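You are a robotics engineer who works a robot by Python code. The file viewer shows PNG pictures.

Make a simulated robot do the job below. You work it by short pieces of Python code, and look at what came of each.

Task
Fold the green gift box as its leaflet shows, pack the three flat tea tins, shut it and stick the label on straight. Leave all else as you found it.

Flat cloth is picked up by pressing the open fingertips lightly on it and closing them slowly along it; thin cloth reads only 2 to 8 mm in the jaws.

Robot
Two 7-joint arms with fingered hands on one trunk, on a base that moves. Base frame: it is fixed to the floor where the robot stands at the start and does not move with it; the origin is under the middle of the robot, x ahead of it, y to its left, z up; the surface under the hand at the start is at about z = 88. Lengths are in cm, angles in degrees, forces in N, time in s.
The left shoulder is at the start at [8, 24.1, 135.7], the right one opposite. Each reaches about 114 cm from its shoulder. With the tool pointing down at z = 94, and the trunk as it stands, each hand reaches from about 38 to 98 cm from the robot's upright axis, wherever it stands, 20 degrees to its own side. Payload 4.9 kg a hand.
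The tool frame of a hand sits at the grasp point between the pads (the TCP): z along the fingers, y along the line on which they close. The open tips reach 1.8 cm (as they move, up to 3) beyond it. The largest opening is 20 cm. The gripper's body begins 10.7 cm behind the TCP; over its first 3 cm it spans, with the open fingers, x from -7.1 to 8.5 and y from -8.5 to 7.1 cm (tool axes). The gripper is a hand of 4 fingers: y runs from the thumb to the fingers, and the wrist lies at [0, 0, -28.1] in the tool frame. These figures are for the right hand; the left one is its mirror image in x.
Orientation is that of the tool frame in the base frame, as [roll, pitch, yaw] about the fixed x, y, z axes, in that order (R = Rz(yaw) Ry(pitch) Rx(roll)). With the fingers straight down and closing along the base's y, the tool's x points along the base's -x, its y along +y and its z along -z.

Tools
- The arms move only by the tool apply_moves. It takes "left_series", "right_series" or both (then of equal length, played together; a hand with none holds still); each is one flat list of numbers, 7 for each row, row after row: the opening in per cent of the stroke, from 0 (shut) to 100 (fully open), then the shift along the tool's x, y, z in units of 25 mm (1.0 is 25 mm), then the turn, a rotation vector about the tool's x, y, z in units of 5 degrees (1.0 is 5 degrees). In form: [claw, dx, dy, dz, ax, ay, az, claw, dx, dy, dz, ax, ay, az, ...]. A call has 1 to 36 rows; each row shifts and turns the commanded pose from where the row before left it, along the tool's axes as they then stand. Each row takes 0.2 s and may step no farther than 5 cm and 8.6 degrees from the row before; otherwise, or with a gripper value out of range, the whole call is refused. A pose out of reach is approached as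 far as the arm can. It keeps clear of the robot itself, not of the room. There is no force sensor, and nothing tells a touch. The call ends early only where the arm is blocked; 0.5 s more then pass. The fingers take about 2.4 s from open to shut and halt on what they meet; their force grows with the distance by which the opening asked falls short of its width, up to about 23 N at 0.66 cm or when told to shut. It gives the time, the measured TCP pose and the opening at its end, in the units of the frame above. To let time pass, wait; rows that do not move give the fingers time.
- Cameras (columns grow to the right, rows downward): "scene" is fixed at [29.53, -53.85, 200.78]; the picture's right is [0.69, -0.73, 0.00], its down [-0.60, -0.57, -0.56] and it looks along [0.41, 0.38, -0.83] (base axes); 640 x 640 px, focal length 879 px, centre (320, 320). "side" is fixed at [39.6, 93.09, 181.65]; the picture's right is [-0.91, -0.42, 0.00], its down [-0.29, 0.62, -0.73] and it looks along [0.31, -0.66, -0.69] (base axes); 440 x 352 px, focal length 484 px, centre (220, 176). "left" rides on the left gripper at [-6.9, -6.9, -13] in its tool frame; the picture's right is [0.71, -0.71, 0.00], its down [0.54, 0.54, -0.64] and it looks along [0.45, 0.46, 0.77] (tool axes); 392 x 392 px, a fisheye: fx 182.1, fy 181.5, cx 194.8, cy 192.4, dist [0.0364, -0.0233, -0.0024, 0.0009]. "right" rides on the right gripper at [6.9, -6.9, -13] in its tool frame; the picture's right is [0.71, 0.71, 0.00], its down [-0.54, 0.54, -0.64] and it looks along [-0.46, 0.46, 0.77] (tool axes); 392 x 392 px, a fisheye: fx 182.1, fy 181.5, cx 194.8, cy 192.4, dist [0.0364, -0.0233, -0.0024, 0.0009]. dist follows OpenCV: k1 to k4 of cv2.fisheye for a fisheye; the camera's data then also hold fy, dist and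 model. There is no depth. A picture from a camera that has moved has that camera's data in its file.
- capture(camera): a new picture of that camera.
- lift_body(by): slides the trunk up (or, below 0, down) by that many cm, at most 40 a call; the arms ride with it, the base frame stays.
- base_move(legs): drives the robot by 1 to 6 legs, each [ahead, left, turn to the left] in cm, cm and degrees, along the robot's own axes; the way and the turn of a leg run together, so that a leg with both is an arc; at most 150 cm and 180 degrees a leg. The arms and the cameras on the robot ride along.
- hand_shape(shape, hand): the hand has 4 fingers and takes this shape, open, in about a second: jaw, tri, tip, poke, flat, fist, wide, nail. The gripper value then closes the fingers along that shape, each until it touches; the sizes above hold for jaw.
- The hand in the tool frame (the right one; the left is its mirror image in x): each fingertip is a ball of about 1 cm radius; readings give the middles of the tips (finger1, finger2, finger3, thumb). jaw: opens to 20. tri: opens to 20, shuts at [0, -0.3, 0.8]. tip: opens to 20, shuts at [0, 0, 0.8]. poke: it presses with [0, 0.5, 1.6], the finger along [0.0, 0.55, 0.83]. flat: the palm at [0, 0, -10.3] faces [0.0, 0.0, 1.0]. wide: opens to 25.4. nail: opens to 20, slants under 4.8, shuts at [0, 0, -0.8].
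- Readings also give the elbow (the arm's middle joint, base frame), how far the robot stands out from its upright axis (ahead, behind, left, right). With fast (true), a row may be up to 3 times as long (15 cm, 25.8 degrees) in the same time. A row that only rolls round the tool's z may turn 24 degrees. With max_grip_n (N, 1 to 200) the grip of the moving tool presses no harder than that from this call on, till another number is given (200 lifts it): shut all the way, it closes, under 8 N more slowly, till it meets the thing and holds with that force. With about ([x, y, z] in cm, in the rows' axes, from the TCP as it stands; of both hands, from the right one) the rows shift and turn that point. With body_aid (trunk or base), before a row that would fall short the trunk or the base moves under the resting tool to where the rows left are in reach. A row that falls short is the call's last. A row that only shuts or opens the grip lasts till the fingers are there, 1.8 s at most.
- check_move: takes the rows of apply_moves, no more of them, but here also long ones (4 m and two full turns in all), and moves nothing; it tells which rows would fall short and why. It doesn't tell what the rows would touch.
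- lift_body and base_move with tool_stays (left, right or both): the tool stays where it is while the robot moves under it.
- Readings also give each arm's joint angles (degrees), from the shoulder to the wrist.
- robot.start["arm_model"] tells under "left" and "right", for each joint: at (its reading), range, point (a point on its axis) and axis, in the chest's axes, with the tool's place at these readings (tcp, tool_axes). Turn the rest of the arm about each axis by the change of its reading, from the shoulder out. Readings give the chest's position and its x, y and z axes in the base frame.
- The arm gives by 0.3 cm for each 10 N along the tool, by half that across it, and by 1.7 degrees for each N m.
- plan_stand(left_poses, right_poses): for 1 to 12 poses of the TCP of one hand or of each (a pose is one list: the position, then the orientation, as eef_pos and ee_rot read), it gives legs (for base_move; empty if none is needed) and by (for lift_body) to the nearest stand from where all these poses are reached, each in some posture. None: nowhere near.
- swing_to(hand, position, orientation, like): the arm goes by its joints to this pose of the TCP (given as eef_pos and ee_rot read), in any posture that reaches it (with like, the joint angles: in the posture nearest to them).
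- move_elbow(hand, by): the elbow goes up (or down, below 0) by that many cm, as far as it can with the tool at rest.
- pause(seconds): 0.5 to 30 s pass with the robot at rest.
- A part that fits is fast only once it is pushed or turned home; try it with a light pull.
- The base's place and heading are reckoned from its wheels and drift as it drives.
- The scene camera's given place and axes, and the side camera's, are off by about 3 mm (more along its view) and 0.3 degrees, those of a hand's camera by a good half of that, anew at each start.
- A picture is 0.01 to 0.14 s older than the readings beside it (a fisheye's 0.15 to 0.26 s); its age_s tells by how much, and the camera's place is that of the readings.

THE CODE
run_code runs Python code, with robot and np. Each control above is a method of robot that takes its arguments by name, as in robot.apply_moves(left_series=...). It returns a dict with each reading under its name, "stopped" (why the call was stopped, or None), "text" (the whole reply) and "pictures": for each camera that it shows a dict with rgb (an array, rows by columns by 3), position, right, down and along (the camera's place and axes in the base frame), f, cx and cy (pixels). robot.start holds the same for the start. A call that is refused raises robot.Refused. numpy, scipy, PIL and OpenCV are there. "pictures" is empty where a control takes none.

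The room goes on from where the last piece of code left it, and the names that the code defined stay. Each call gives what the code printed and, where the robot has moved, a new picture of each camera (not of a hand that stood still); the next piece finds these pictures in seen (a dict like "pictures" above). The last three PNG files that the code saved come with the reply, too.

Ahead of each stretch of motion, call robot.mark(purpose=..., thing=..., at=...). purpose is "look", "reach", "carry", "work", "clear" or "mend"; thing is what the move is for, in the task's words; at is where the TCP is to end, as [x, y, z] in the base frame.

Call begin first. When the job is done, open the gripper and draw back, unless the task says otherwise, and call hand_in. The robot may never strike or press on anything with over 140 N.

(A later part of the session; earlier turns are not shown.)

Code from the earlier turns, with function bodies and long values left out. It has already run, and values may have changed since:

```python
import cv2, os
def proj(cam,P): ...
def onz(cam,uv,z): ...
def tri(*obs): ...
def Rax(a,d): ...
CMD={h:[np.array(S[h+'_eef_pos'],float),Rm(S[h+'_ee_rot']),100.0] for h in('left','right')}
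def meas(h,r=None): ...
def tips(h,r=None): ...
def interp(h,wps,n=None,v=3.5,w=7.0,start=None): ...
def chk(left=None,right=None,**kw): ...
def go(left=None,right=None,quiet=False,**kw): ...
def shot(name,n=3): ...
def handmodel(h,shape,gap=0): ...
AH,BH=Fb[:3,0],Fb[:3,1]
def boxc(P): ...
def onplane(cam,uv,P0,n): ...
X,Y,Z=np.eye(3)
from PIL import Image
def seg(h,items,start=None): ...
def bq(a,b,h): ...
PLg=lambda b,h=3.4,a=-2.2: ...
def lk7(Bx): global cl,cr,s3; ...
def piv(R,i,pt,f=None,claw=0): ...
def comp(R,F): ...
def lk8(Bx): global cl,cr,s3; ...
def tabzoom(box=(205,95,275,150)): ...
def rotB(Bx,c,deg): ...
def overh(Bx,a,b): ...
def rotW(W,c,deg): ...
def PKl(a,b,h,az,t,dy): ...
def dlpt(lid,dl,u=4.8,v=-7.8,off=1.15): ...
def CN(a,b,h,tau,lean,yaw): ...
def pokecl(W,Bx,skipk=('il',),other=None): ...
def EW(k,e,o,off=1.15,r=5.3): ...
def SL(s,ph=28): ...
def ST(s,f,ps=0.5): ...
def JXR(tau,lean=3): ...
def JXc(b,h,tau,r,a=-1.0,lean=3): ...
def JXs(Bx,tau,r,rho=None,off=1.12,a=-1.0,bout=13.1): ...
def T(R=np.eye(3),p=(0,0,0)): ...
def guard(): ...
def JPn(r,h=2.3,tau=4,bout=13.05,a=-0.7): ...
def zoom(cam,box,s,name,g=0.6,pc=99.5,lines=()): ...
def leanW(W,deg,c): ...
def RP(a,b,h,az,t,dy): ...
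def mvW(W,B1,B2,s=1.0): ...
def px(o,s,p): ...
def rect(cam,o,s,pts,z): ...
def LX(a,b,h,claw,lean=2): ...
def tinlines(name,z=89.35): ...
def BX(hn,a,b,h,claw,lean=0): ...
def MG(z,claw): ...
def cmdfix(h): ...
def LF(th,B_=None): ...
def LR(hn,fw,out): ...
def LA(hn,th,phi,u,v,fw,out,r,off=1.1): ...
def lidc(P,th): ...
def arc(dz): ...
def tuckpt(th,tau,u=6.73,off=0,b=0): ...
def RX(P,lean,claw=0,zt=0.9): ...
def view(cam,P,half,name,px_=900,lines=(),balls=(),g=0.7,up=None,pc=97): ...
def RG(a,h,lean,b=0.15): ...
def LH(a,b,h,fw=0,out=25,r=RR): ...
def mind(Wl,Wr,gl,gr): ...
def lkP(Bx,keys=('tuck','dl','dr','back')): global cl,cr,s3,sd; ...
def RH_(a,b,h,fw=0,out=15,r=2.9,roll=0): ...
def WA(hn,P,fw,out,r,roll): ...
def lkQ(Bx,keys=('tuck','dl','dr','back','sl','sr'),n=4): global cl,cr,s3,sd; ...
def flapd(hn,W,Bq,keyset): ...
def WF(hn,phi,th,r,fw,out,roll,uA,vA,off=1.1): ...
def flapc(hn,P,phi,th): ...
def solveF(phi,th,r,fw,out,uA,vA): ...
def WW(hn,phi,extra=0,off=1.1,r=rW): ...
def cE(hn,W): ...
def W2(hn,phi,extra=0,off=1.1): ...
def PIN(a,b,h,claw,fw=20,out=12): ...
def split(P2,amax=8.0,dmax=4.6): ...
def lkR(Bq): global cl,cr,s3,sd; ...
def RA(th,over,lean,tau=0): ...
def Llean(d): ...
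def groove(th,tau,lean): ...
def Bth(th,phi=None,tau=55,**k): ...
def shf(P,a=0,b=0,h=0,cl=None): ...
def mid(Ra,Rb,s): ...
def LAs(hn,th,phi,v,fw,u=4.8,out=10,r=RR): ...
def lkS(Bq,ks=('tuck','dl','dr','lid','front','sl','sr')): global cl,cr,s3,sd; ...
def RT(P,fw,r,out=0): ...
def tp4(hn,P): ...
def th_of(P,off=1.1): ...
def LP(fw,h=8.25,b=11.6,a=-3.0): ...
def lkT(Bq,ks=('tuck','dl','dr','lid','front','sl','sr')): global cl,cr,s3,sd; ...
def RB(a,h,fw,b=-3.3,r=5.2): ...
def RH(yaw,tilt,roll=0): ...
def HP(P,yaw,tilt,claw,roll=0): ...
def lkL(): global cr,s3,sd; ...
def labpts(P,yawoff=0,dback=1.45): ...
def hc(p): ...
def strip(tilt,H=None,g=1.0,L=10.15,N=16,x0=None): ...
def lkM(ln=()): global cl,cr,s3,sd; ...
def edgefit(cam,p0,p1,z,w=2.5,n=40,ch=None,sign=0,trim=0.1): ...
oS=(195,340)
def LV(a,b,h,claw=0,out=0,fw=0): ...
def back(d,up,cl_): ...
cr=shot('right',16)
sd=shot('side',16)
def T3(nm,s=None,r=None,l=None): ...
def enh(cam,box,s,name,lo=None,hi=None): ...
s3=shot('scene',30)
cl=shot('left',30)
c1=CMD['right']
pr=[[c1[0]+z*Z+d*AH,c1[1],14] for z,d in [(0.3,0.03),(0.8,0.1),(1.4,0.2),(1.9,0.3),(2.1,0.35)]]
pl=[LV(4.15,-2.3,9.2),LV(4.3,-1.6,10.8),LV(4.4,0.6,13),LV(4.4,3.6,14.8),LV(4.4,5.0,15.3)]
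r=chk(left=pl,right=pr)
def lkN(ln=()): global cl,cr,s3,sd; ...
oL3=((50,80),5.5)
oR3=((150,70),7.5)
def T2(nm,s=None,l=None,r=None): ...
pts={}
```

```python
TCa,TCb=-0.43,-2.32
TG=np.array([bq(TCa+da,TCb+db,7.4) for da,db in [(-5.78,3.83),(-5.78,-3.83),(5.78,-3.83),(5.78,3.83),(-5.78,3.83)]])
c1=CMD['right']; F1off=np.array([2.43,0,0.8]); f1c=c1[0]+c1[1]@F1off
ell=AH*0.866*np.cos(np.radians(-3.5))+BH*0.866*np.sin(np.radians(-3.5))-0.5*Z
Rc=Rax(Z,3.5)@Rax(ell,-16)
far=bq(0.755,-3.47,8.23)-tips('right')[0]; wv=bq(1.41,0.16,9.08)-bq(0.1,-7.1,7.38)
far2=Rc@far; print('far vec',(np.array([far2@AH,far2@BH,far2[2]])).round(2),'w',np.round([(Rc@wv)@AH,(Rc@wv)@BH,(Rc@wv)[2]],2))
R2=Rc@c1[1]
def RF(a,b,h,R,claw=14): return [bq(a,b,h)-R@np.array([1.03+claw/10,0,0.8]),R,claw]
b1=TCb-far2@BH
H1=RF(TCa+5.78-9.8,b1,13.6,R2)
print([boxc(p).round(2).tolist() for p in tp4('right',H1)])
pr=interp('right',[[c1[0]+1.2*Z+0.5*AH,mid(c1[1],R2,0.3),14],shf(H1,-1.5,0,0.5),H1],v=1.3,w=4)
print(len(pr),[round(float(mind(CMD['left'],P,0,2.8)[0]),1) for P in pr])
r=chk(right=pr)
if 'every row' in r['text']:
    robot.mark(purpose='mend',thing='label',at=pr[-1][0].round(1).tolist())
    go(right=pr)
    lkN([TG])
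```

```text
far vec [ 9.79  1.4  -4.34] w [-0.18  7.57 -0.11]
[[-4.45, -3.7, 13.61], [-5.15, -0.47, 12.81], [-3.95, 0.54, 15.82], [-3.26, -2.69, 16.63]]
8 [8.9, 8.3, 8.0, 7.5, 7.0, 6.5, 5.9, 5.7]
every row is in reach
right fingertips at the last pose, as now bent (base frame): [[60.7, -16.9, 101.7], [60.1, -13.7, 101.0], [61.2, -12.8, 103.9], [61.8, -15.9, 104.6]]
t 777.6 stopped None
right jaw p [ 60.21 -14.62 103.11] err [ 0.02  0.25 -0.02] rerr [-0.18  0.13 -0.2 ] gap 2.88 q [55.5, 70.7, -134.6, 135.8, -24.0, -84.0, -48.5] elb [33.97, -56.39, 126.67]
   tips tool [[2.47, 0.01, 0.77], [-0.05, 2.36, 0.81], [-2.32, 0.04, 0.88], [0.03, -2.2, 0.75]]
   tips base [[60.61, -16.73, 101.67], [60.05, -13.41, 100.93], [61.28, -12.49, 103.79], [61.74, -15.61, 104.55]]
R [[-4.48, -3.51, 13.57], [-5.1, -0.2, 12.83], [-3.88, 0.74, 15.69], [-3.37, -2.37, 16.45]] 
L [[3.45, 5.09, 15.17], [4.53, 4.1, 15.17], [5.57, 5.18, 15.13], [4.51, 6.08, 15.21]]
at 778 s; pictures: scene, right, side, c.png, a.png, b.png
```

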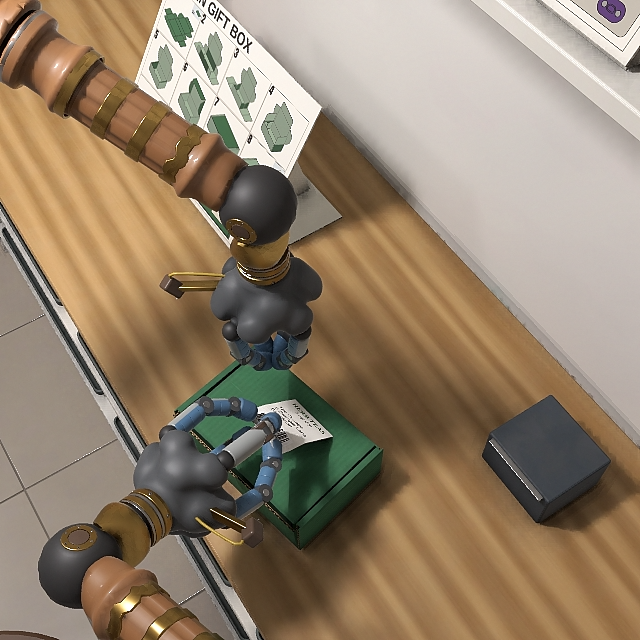

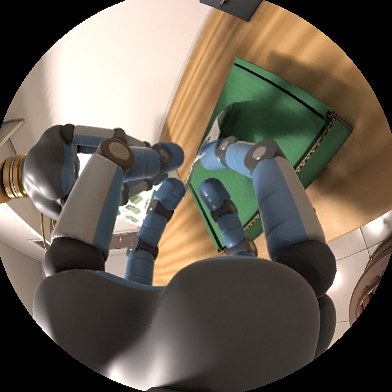

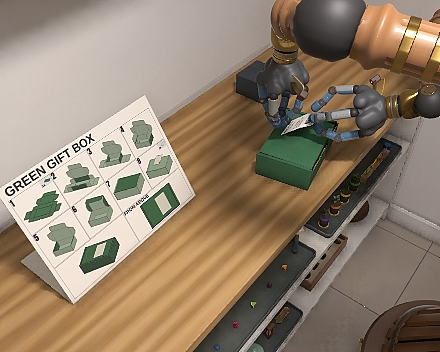

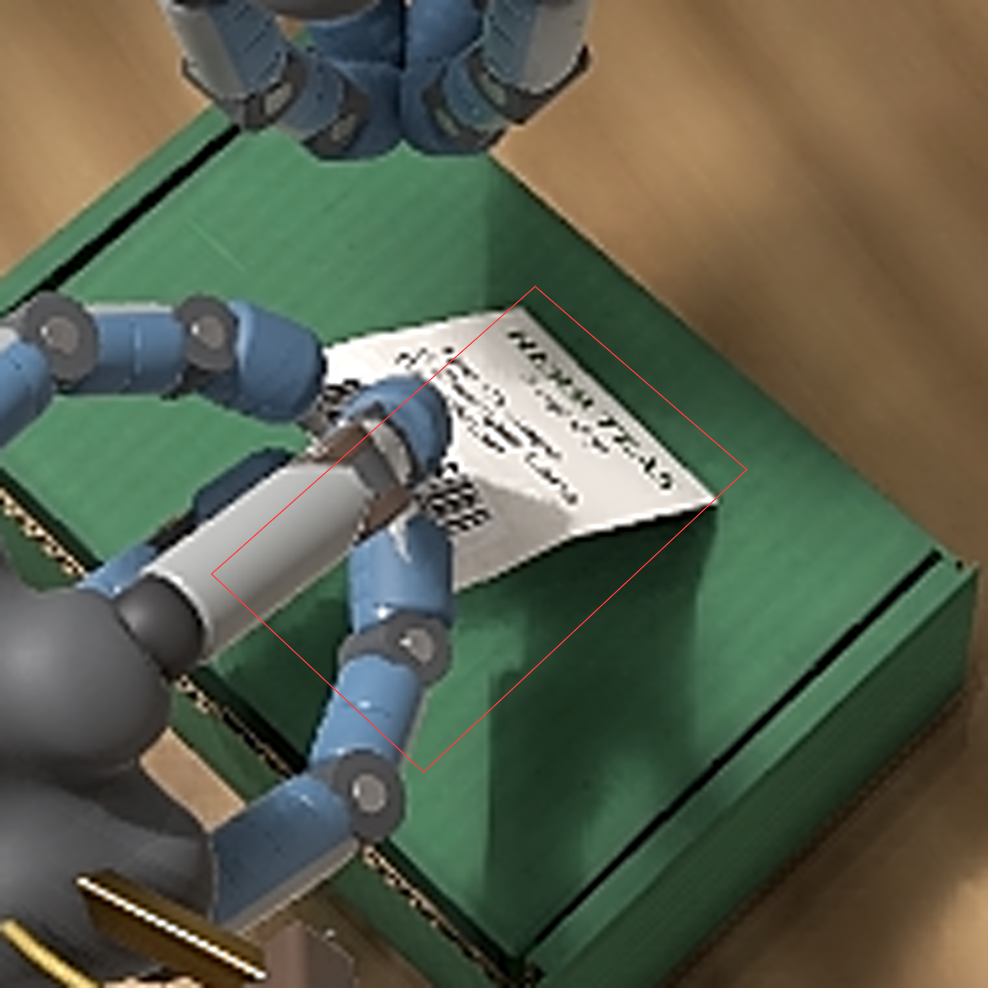

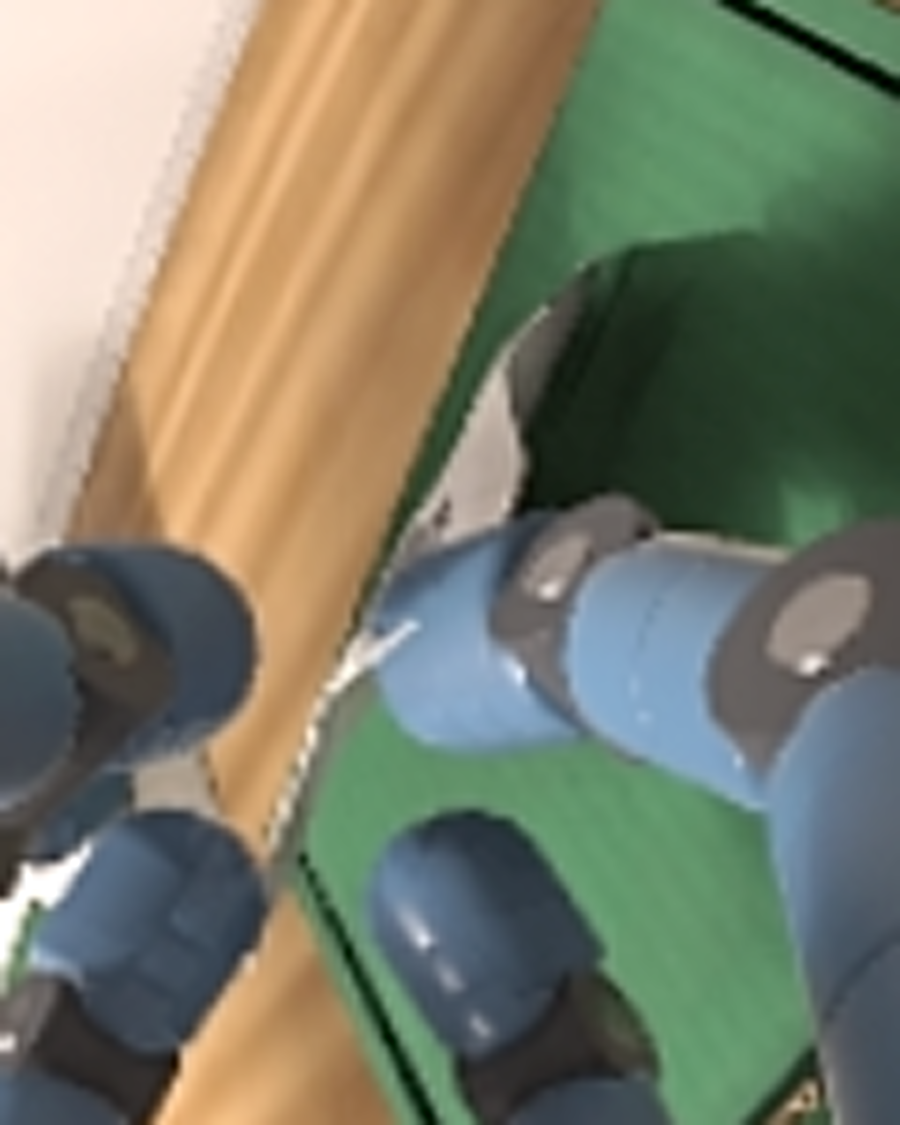

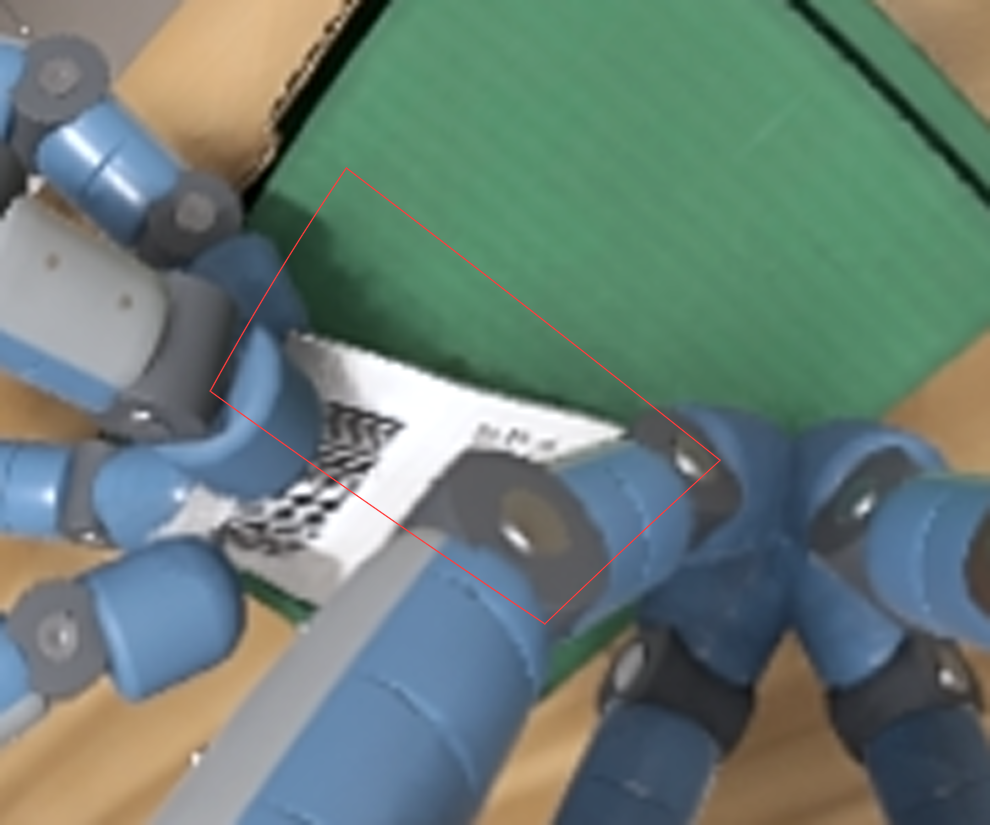

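```python
s3=shot('scene',24); cl=shot('left',24); cr=shot('right',24)
f1=tips('right')[0]
m1=view(s3,f1,3.2,'c.png',balls=[f1],g=1.0); m2=view(cl,f1,3.2,'b.png',balls=[f1],g=1.0); m3=view(cr,f1,3.2,'a.png',balls=[f1],g=1.0)
pts['BR']=T2('BR sr',(719,502),None,(597,262)); print('BR on lid',boxc(onz(s3,px(oS,5.2,(719,502)),95.5)).round(2),'BL on lid',boxc(onz(s3,px(oS,5.2,(521,308)),95.5)).round(2))
```

```text
BR sr [ 3.88 -6.47  8.27] [0.09 0.09]
BR on lid [ 4.19 -6.28  7.4 ] BL on lid [4.64 1.31 7.4 ]
at 778 s; pictures: c.png, b.png, a.png
```

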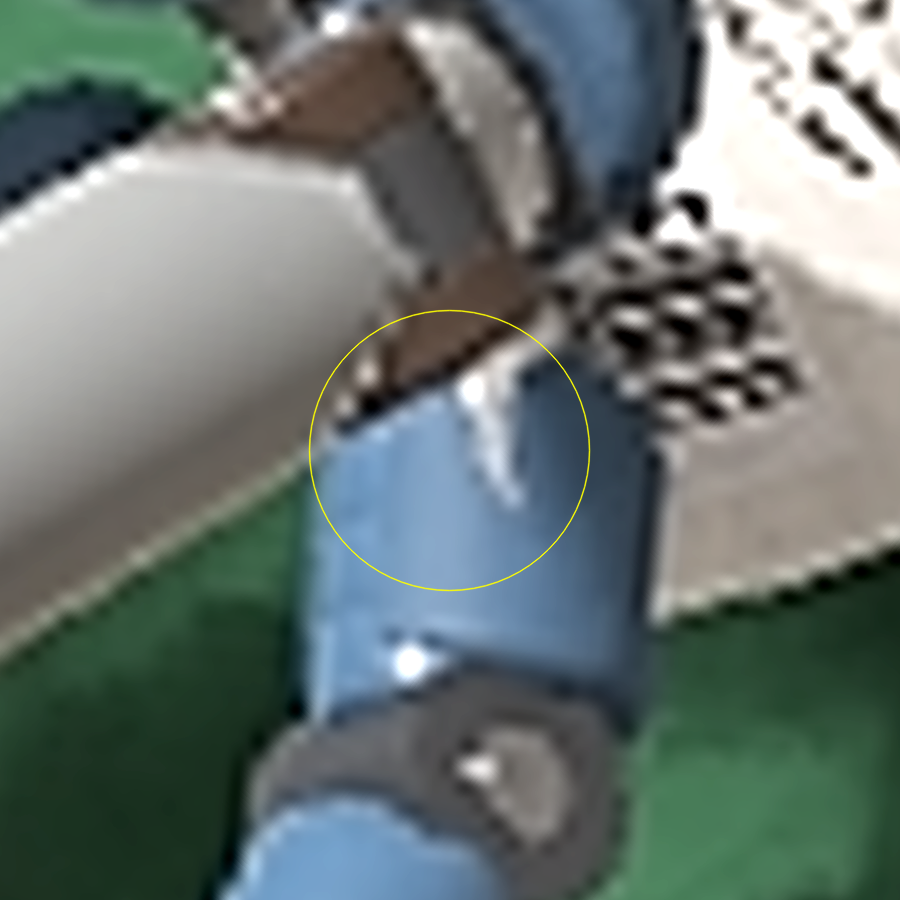

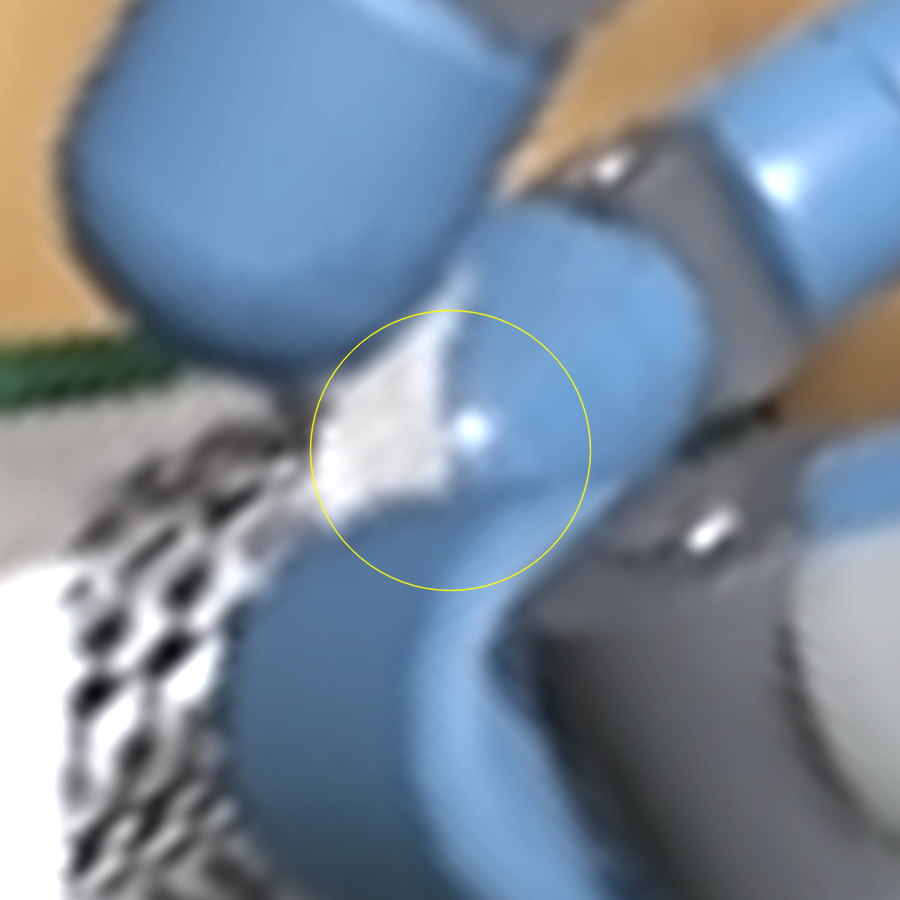

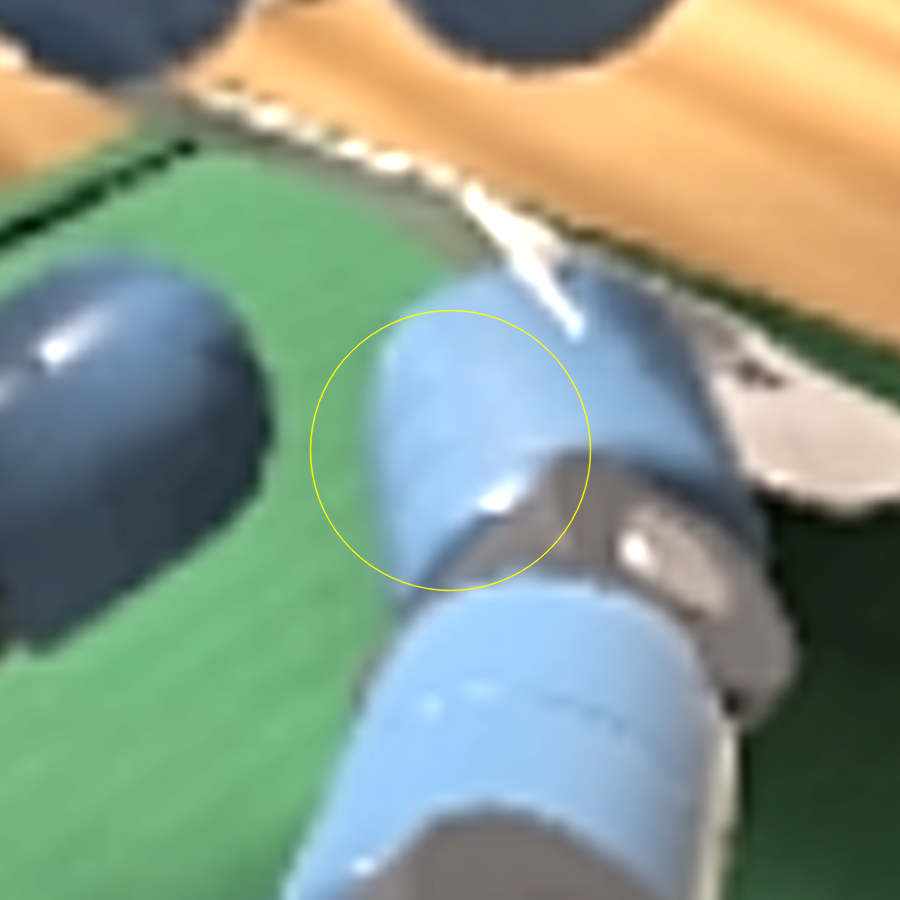

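```python
sd=shot('side',24)
zoom(sd,(270,100,330,145),16,'b.png',g=1.0,lines=[TG])
for h in (7.4,8.0,8.6):
    p=onz(s3,px(oS,5.2,(521,308)),88.1+h); q=onz(s3,px(oS,5.2,(719,502)),88.1+h)
    print(h,boxc(p).round(2),((proj(sd,p)+0.5-np.array([270,100]))*16).round(0),boxc(q).round(2),((proj(sd,q)+0.5-np.array([270,100]))*16).round(0))
```

```text
7.4 [4.64 1.31 7.4 ] [165. 566.] [ 4.19 -6.28  7.4 ] [335. 341.]
8.0 [4.42 1.07 8.  ] [184. 535.] [ 3.97 -6.48  8.  ] [354. 312.]
8.6 [4.19 0.83 8.6 ] [204. 504.] [ 3.75 -6.68  8.6 ] [372. 283.]
at 778 s; pictures: b.png
```

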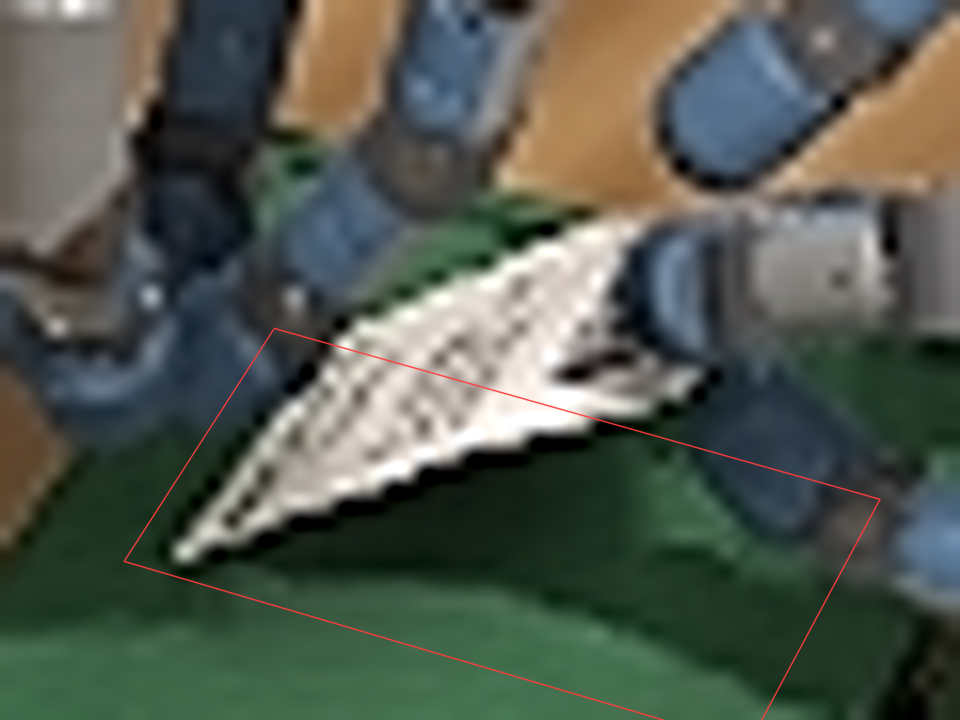

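```python
pm,Rr_=meas('right')
def tl(p): return (Rr_.T@(p-pm)).round(2)
for nm,s,r_ in [('distal pin',(413,646),(548,572)),('knuckle pin',(367,793),(820,620)),('sliver end',(405,558),(414,623))]:
    p,e=tri((s3,px(oS,5.2,s)),(cr,px(*oR3,r_))); print(nm,tl(p),np.round(e,2))
# on the finger's side plane
for nm,s in [('distal pin',(413,646)),('knuckle pin',(367,793))]:
    print(nm,tl(onplane(s3,px(oS,5.2,s),pm-1.05*Rr_[:,1],Rr_[:,1])))
print('f3 distal',tl(onplane(s3,px(oS,5.2,(210,331)),pm-1.05*Rr_[:,1],Rr_[:,1])),'f3 knuckle',tl(onplane(s3,px(oS,5.2,(57,333)),pm-1.05*Rr_[:,1],Rr_[:,1])))
H_,N_=handmodel('right','jaw',2.88)
print([hh.round(2).tolist() for hh,nn in zip(H_,N_) if nn.startswith('f1')][::2])
```

```text
distal pin [ 4.52 -1.84 -1.73] [0.1 0.1]
knuckle pin [ 6.39 -2.07 -5.42] [0.09 0.09]
sliver end [ 2.82 -1.71 -0.32] [0.12 0.12]
distal pin [ 4.53 -1.05 -1.15]
knuckle pin [ 6.47 -1.05 -4.67]
f3 distal [-4.23 -1.05 -0.95] f3 knuckle [-6.19 -1.05 -4.71]
[[5.53, 0.0, -9.84, 1.2], [5.58, 0.0, -8.13, 1.2], [5.63, 0.0, -6.42, 1.2], [5.68, 0.0, -4.7, 1.2], [4.62, 0.0, -3.46, 1.2], [3.57, 0.0, -2.22, 1.2], [2.84, 0.0, -0.8, 1.05], [2.44, 0.0, 0.8, 1.05]]
at 778 s; pictures: none, as the robot has not moved
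```

```python
def fpts(hn,P,r=None,n=4):
    r=P[2]/10+1.03 if r is None else r
    J=np.array([[r,0.8,1.15],[r+1.9+0.1*(2.45-r),-1.05,1.2],[6.3-0.62*(2.45-r),-4.7,1.3],[5.5,-9.9,1.4]])
    Q=np.concatenate([J[i]+(J[i+1]-J[i])*np.linspace(0,1,n,endpoint=False)[:,None] for i in range(3)]+[J[-1:]])
    s=1 if hn=='right' else -1; out={}
    for nm,d in (('f1',(s,0)),('f2',(0,1)),('f3',(-s,0)),('th',(0,-1))):
        L=np.c_[Q[:,0]*d[0],Q[:,0]*d[1],Q[:,1]]; out[nm]=np.c_[P[0]+L@P[1].T,Q[:,2]]
    return out
def lidclear(hn,P):
    res={}
    for nm,S_ in fpts(hn,P).items():
        q=np.array([boxc(p) for p in S_[:,:3]]); da=np.maximum(np.abs(q[:,0]+0.6)-8.0,0); db=np.maximum(np.abs(q[:,1]+0.3)-12,0)
        res[nm]=round(float((np.sqrt(da**2+db**2+np.maximum(q[:,2]-7.45,0)**2)-S_[:,3]).min()),2)
    return res
def hh2(Pl,Pr):
    def allp(hn,P):
        F_=np.concatenate(list(fpts(hn,P).values())); s=1 if hn=='right' else -1
        Bd=np.array([[0,0,-13,6.5],[0,0,-17,5.5],[0,0,-22,4.5],[0,0,-28,5.5],[s*6.9,-6.9,-13,2.2],[s*5,-5,-16,2]]); Bd=np.c_[P[0]+Bd[:,:3]@P[1].T,Bd[:,3]]
        return np.r_[F_,Bd]
    A1,A2=allp('left',Pl),allp('right',Pr)
    return round(float((np.linalg.norm(A1[:,None,:3]-A2[None,:,:3],axis=2)-A1[:,3:4]-A2[:,3]).min()),1)
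R3=Rax(Z,3.7)@CMD['right'][1]
def RFt(a,b,h,dt,claw=14,R=None): return RF(a,b,h,Rax(BH,dt)@(R3 if R is None else R),claw)
bF=-3.95
pr=[RF(-4.3,-3.75,14.0,mid(CMD['right'][1],R3,0.3)),RF(-3.75,-3.88,14.1,mid(CMD['right'][1],R3,0.75))]+[RFt(a,bF,h,dt) for a,h,dt in [(-3.4,13.8,0),(-3.45,13.2,0),(-3.85,12.5,2),(-4.25,11.7,4.5),(-4.55,11.0,7.5),(-4.75,10.4,10.5),(-4.82,10.05,13)]]
for P in pr[-3:]: print(lidclear('right',P),hh2(CMD['left'],P),np.degrees(np.arcsin(-P[1][2,2])).round(1))
r=chk(right=pr)
if 'every row' in r['text'] and min(lidclear('right',pr[-1]).values())>0.15:
    robot.mark(purpose='mend',thing='label',at=pr[-1][0].round(1).tolist())
    go(right=pr)
    lkN([TG])
```

```text
{'f1': 2.4, 'f2': 1.21, 'f3': 4.59, 'th': 5.28} 5.1 30.6
{'f1': 1.8, 'f2': 0.8, 'f3': 3.96, 'th': 4.59} 5.4 33.6
{'f1': 1.45, 'f2': 0.61, 'f3': 3.58, 'th': 4.17} 5.4 36.0
every row is in reach
right fingertips at the last pose, as now bent (base frame): [[60.3, -17.1, 98.1], [59.3, -14.0, 97.6], [61.1, -13.0, 100.2], [62.0, -16.0, 100.8]]
t 779.9 stopped None
right jaw p [ 59.99 -15.05  99.66] err [-0.03  0.08 -0.03] rerr [0.04 0.13 0.14] gap 2.89 q [55.7, 76.6, -131.7, 135.2, -7.5, -72.8, -48.6] elb [34.62, -58.03, 131.05]
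   tips tool [[2.43, 0.14, 0.83], [-0.05, 2.36, 0.81], [-2.32, 0.04, 0.88], [0.03, -2.2, 0.75]]
   tips base [[60.17, -17.01, 98.01], [59.26, -13.84, 97.6], [61.04, -12.85, 100.13], [61.87, -15.94, 100.7]]
R [[-4.91, -3.8, 9.91], [-5.88, -0.64, 9.5], [-4.12, 0.38, 12.03], [-3.23, -2.7, 12.6]] 
L [[3.46, 5.1, 15.16], [4.54, 4.11, 15.16], [5.58, 5.19, 15.12], [4.52, 6.09, 15.2]]
at 780 s; pictures: scene, right, side, c.png, a.png, b.png
```

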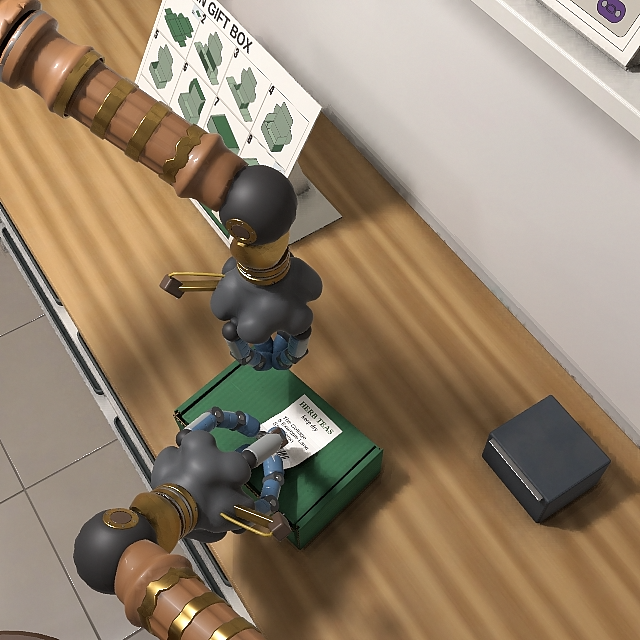

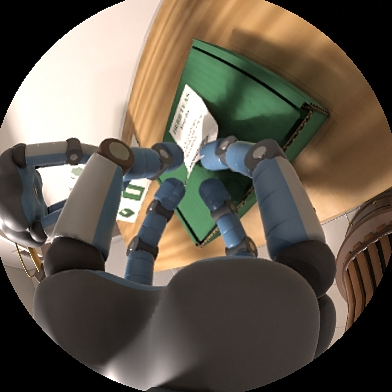

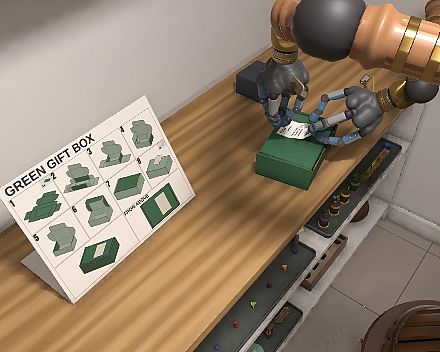

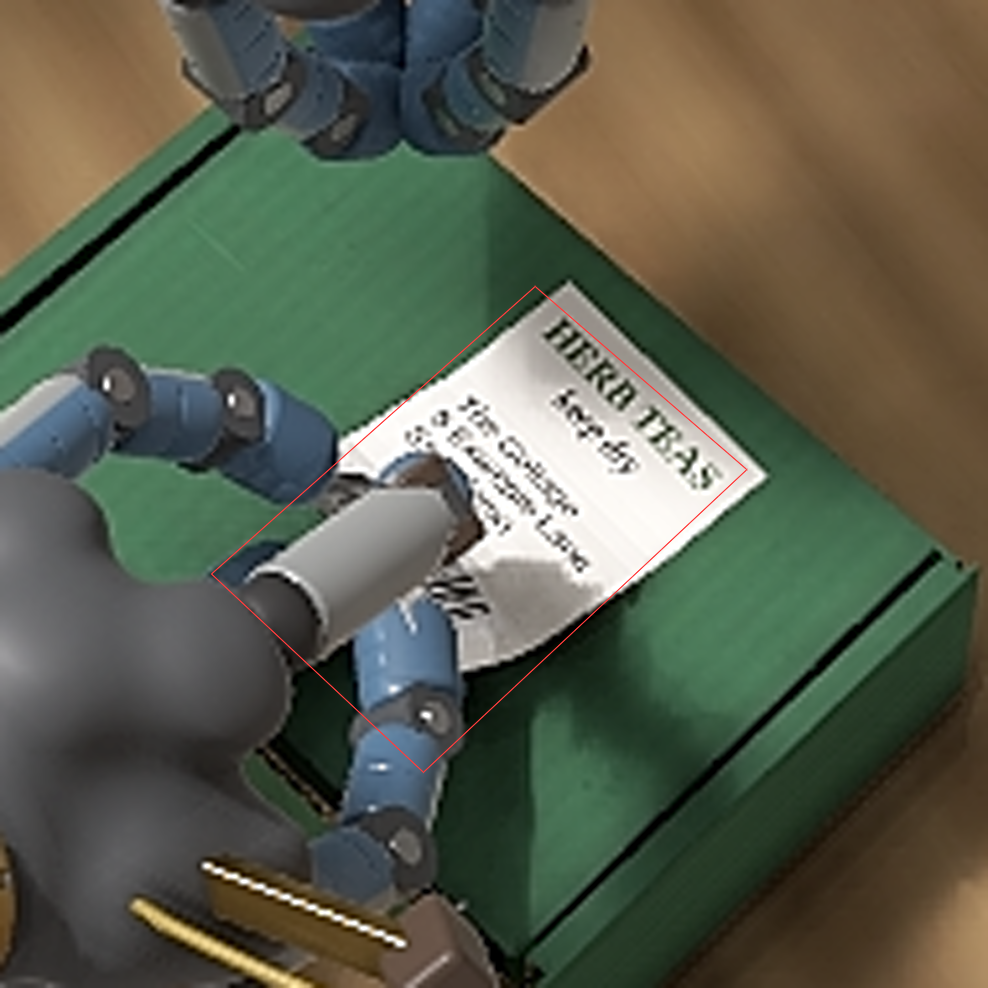

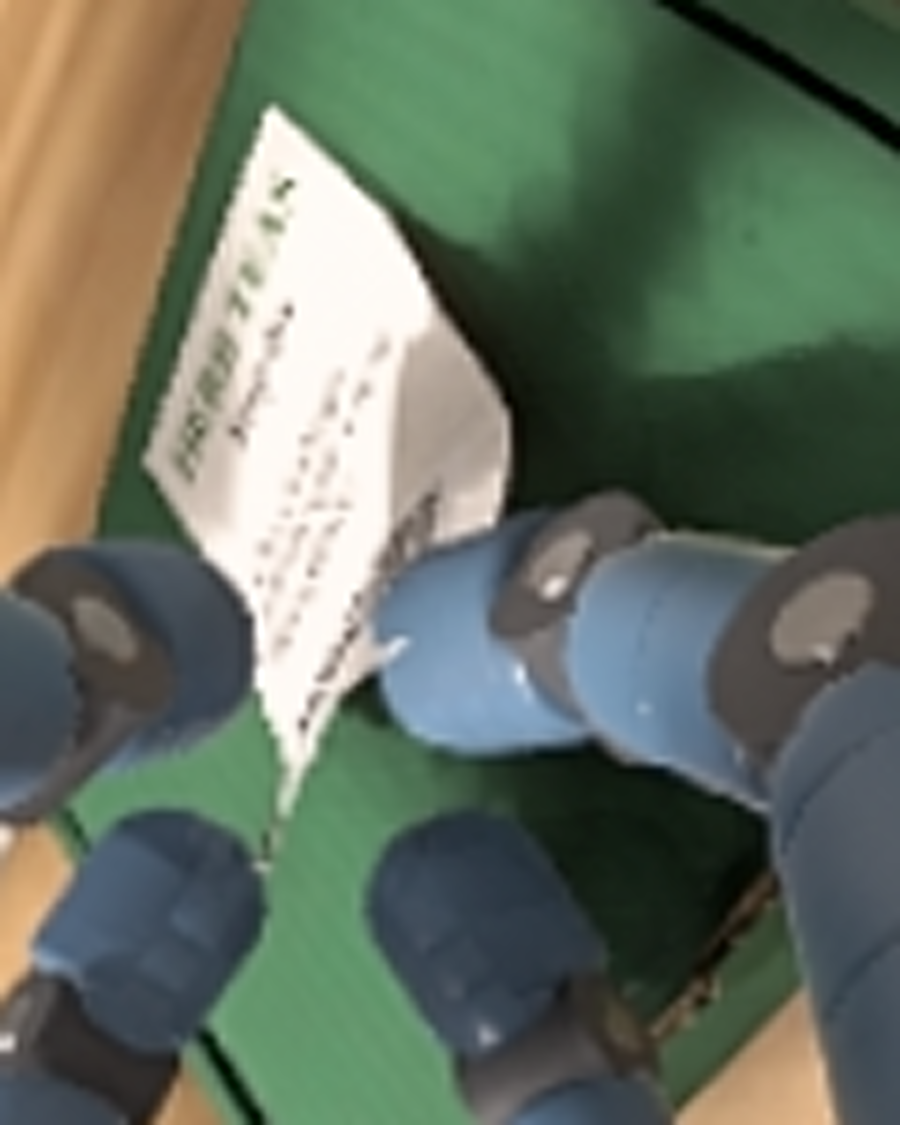

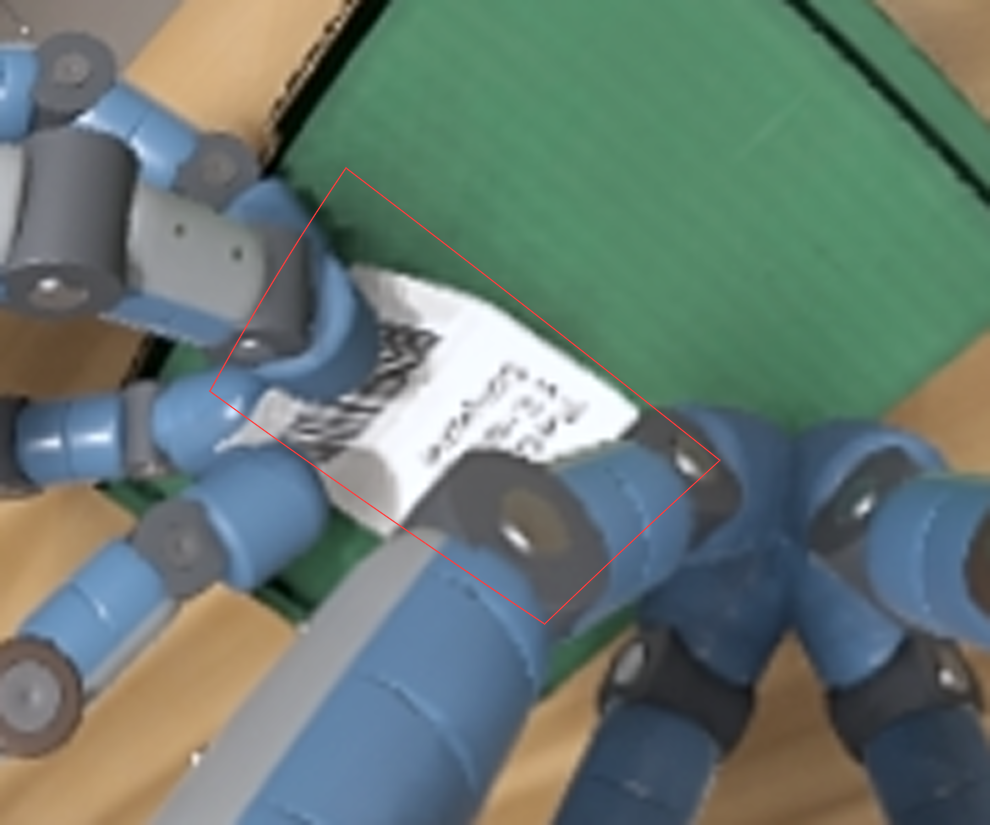

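```python
def labpose(BLp,BRp,kR,kL):
    e1=edgefit(s3,px(oS,5.2,BRp),px(oS,5.2,BLp),95.55); e2=edgefit(s3,px(oS,5.2,kR),px(oS,5.2,BRp),95.55,trim=0.15,n=20); e3=edgefit(s3,px(oS,5.2,kL),px(oS,5.2,BLp),95.55,trim=0.15,n=20)
    print('far',e1,'\nright',e2,'\nleft',e3); return e1,e2,e3
E=labpose((569,281),(767,476),(672,555),(470,360))
print('lid back',edgefit(s3,px(oS,5.2,(935,545)),px(oS,5.2,(520,182)),95.5,ch=(1,-1,0)))
print('lid right gap',edgefit(s3,px(oS,5.2,(526,955)),px(oS,5.2,(936,552)),95.45,w=2,sign=-1))
print('lid left gap',edgefit(s3,px(oS,5.2,(5,333)),px(oS,5.2,(235,135)),95.45,w=2,sign=1))
```

```text
far (np.float64(85.49520539249424), array([ 5.82, -2.89,  7.45]), 0.009) 
right (np.float64(-4.539382983519738), array([ 3.91, -6.57,  7.45]), 0.01) 
left (np.float64(-4.351830031803842), array([4.34, 1.05, 7.45]), 0.011)
lid back (np.float64(88.67277078203085), array([ 7.29, -3.64,  7.4 ]), 0.007)
lid right gap (np.float64(-0.8843091144825053), array([ -0.5 , -11.08,   7.35]), 0.014)
lid left gap (np.float64(-0.4654258212126737), array([-1.16, 10.47,  7.35]), 0.009)
at 780 s; pictures: none, as the robot has not moved
```

```python
R3=Rax(Z,3.5)@R3
pr=seg('right',[(RFt(-5.2,bF-0.05,10.05,13),4)])
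print(lidclear('right',pr[-1]))
r=chk(right=pr)
if 'every row' in r['text']:
    robot.mark(purpose='mend',thing='label',at=pr[-1][0].round(1).tolist())
    go(right=pr)
    lkN([TG])
```

```text
{'f1': 1.45, 'f2': 0.72, 'f3': 3.64, 'th': 4.18}
every row is in reach
right fingertips at the last pose, as now bent (base frame): [[59.8, -17.1, 98.1], [58.8, -14.1, 97.7], [60.4, -13.0, 100.3], [61.6, -16.0, 100.8]]
t 781.1 stopped None
right jaw p [ 59.48 -15.04  99.55] err [-0.04  0.18 -0.16] rerr [ 0.16  0.18 -0.08] gap 2.86 q [57.4, 78.1, -133.1, 135.6, -9.1, -67.9, -48.5] elb [33.84, -58.62, 132.05]
   tips tool [[2.41, -0.08, 0.79], [-0.05, 2.36, 0.81], [-2.32, 0.04, 0.88], [0.03, -2.2, 0.75]]
   tips base [[59.88, -17.05, 98.05], [58.68, -13.84, 97.51], [60.41, -12.79, 100.06], [61.41, -15.84, 100.57]]
R [[-5.21, -3.84, 9.95], [-6.46, -0.65, 9.41], [-4.75, 0.42, 11.96], [-3.7, -2.61, 12.47]] 
L [[3.45, 5.09, 15.16], [4.53, 4.1, 15.16], [5.57, 5.18, 15.12], [4.51, 6.08, 15.2]]
at 781 s; pictures: scene, right, side, c.png, a.png, b.png
```

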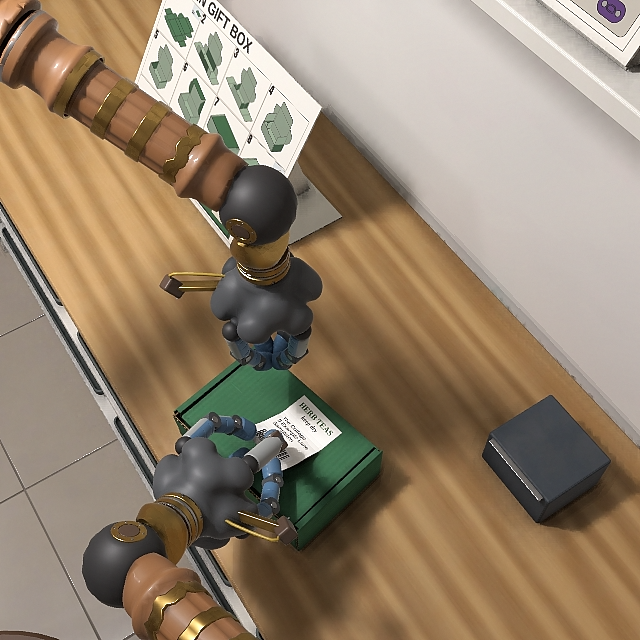

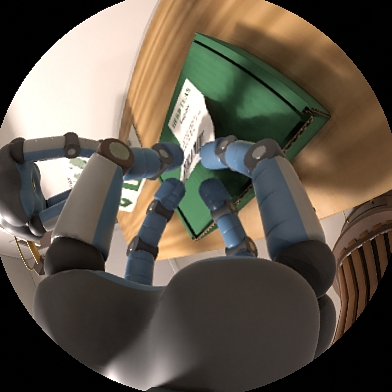

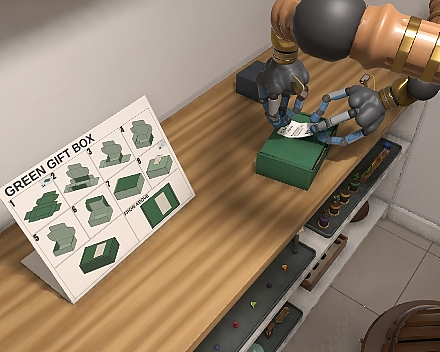

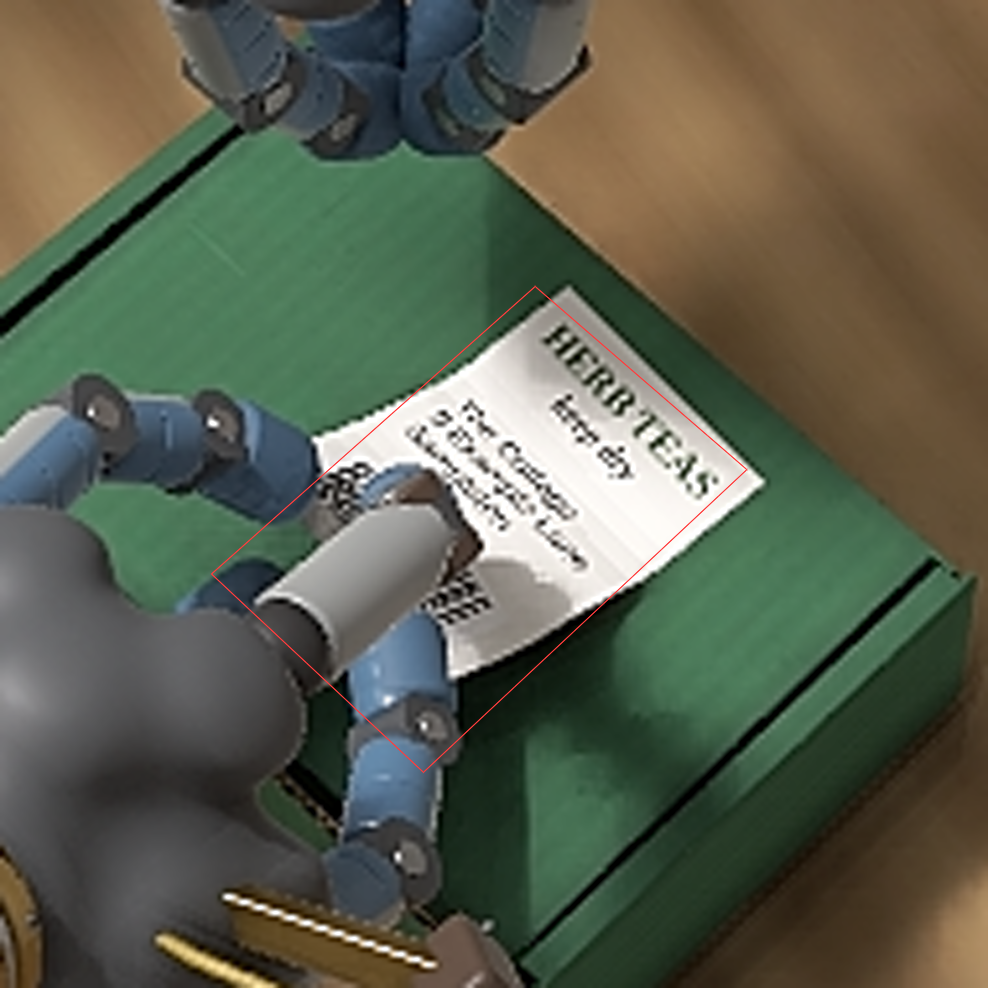

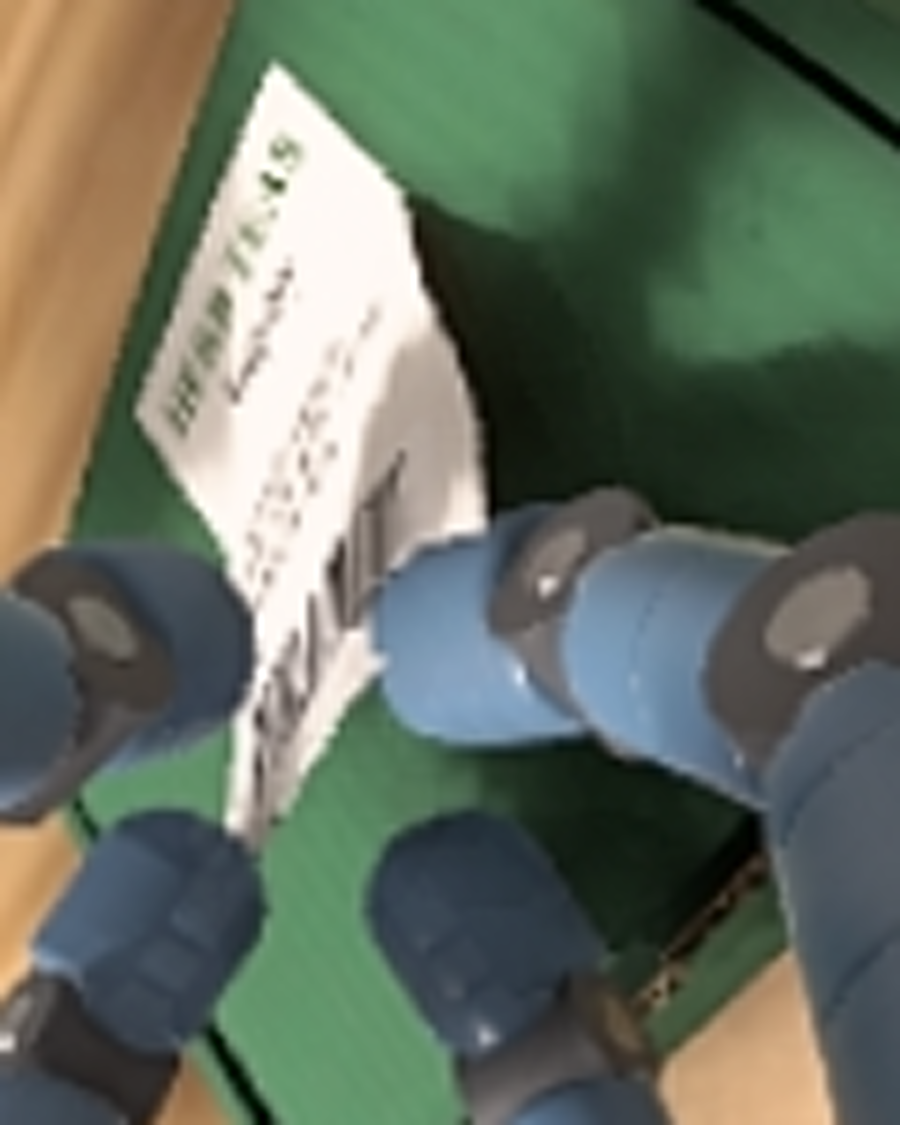

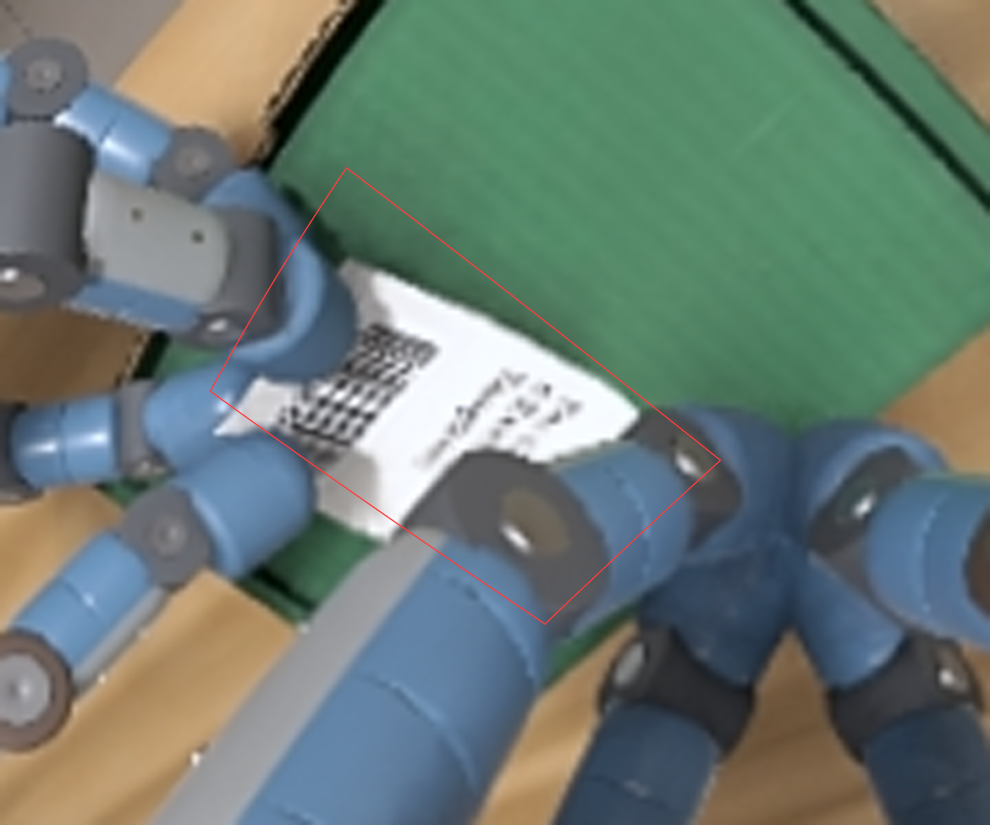

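```python
s3=shot('scene',24)
E=labpose((568,287),(764,482),(660,568),(470,366))
LB=edgefit(s3,px(oS,5.2,(930,553)),px(oS,5.2,(520,190)),95.5,ch=(1,-1,0)); print('lid back',LB)
print('lid right gap',edgefit(s3,px(oS,5.2,(522,961)),px(oS,5.2,(932,560)),95.45,w=2,sign=-1))
print('lid left gap',edgefit(s3,px(oS,5.2,(5,335)),px(oS,5.2,(235,137)),95.45,w=2,sign=1))
cl=shot('left',16); cr=shot('right',16); f1=tips('right')[0]
m1=view(s3,f1,3.5,'c.png',balls=[f1],g=1.0); m2=view(cl,f1,4,'b.png',balls=[f1],g=1.0); m3=view(cr,f1,3.5,'a.png',balls=[f1],g=1.0)
```

```text
far (np.float64(84.81728354849605), array([ 5.68, -2.98,  7.45]), 0.001) 
right (np.float64(-4.954072397015752), array([ 3.58, -6.63,  7.45]), 0.01) 
left (np.float64(-5.08905049333264), array([4.21, 0.98, 7.45]), 0.006)
lid back (np.float64(88.29646412041788), array([ 7.12, -3.75,  7.4 ]), 0.007)
lid right gap (np.float64(-1.268914150925398), array([ -0.7 , -11.12,   7.35]), 0.01)
lid left gap (np.float64(-0.9122802599875542), array([-1.2 , 10.43,  7.35]), 0.009)
at 781 s; pictures: c.png, b.png, a.png
```

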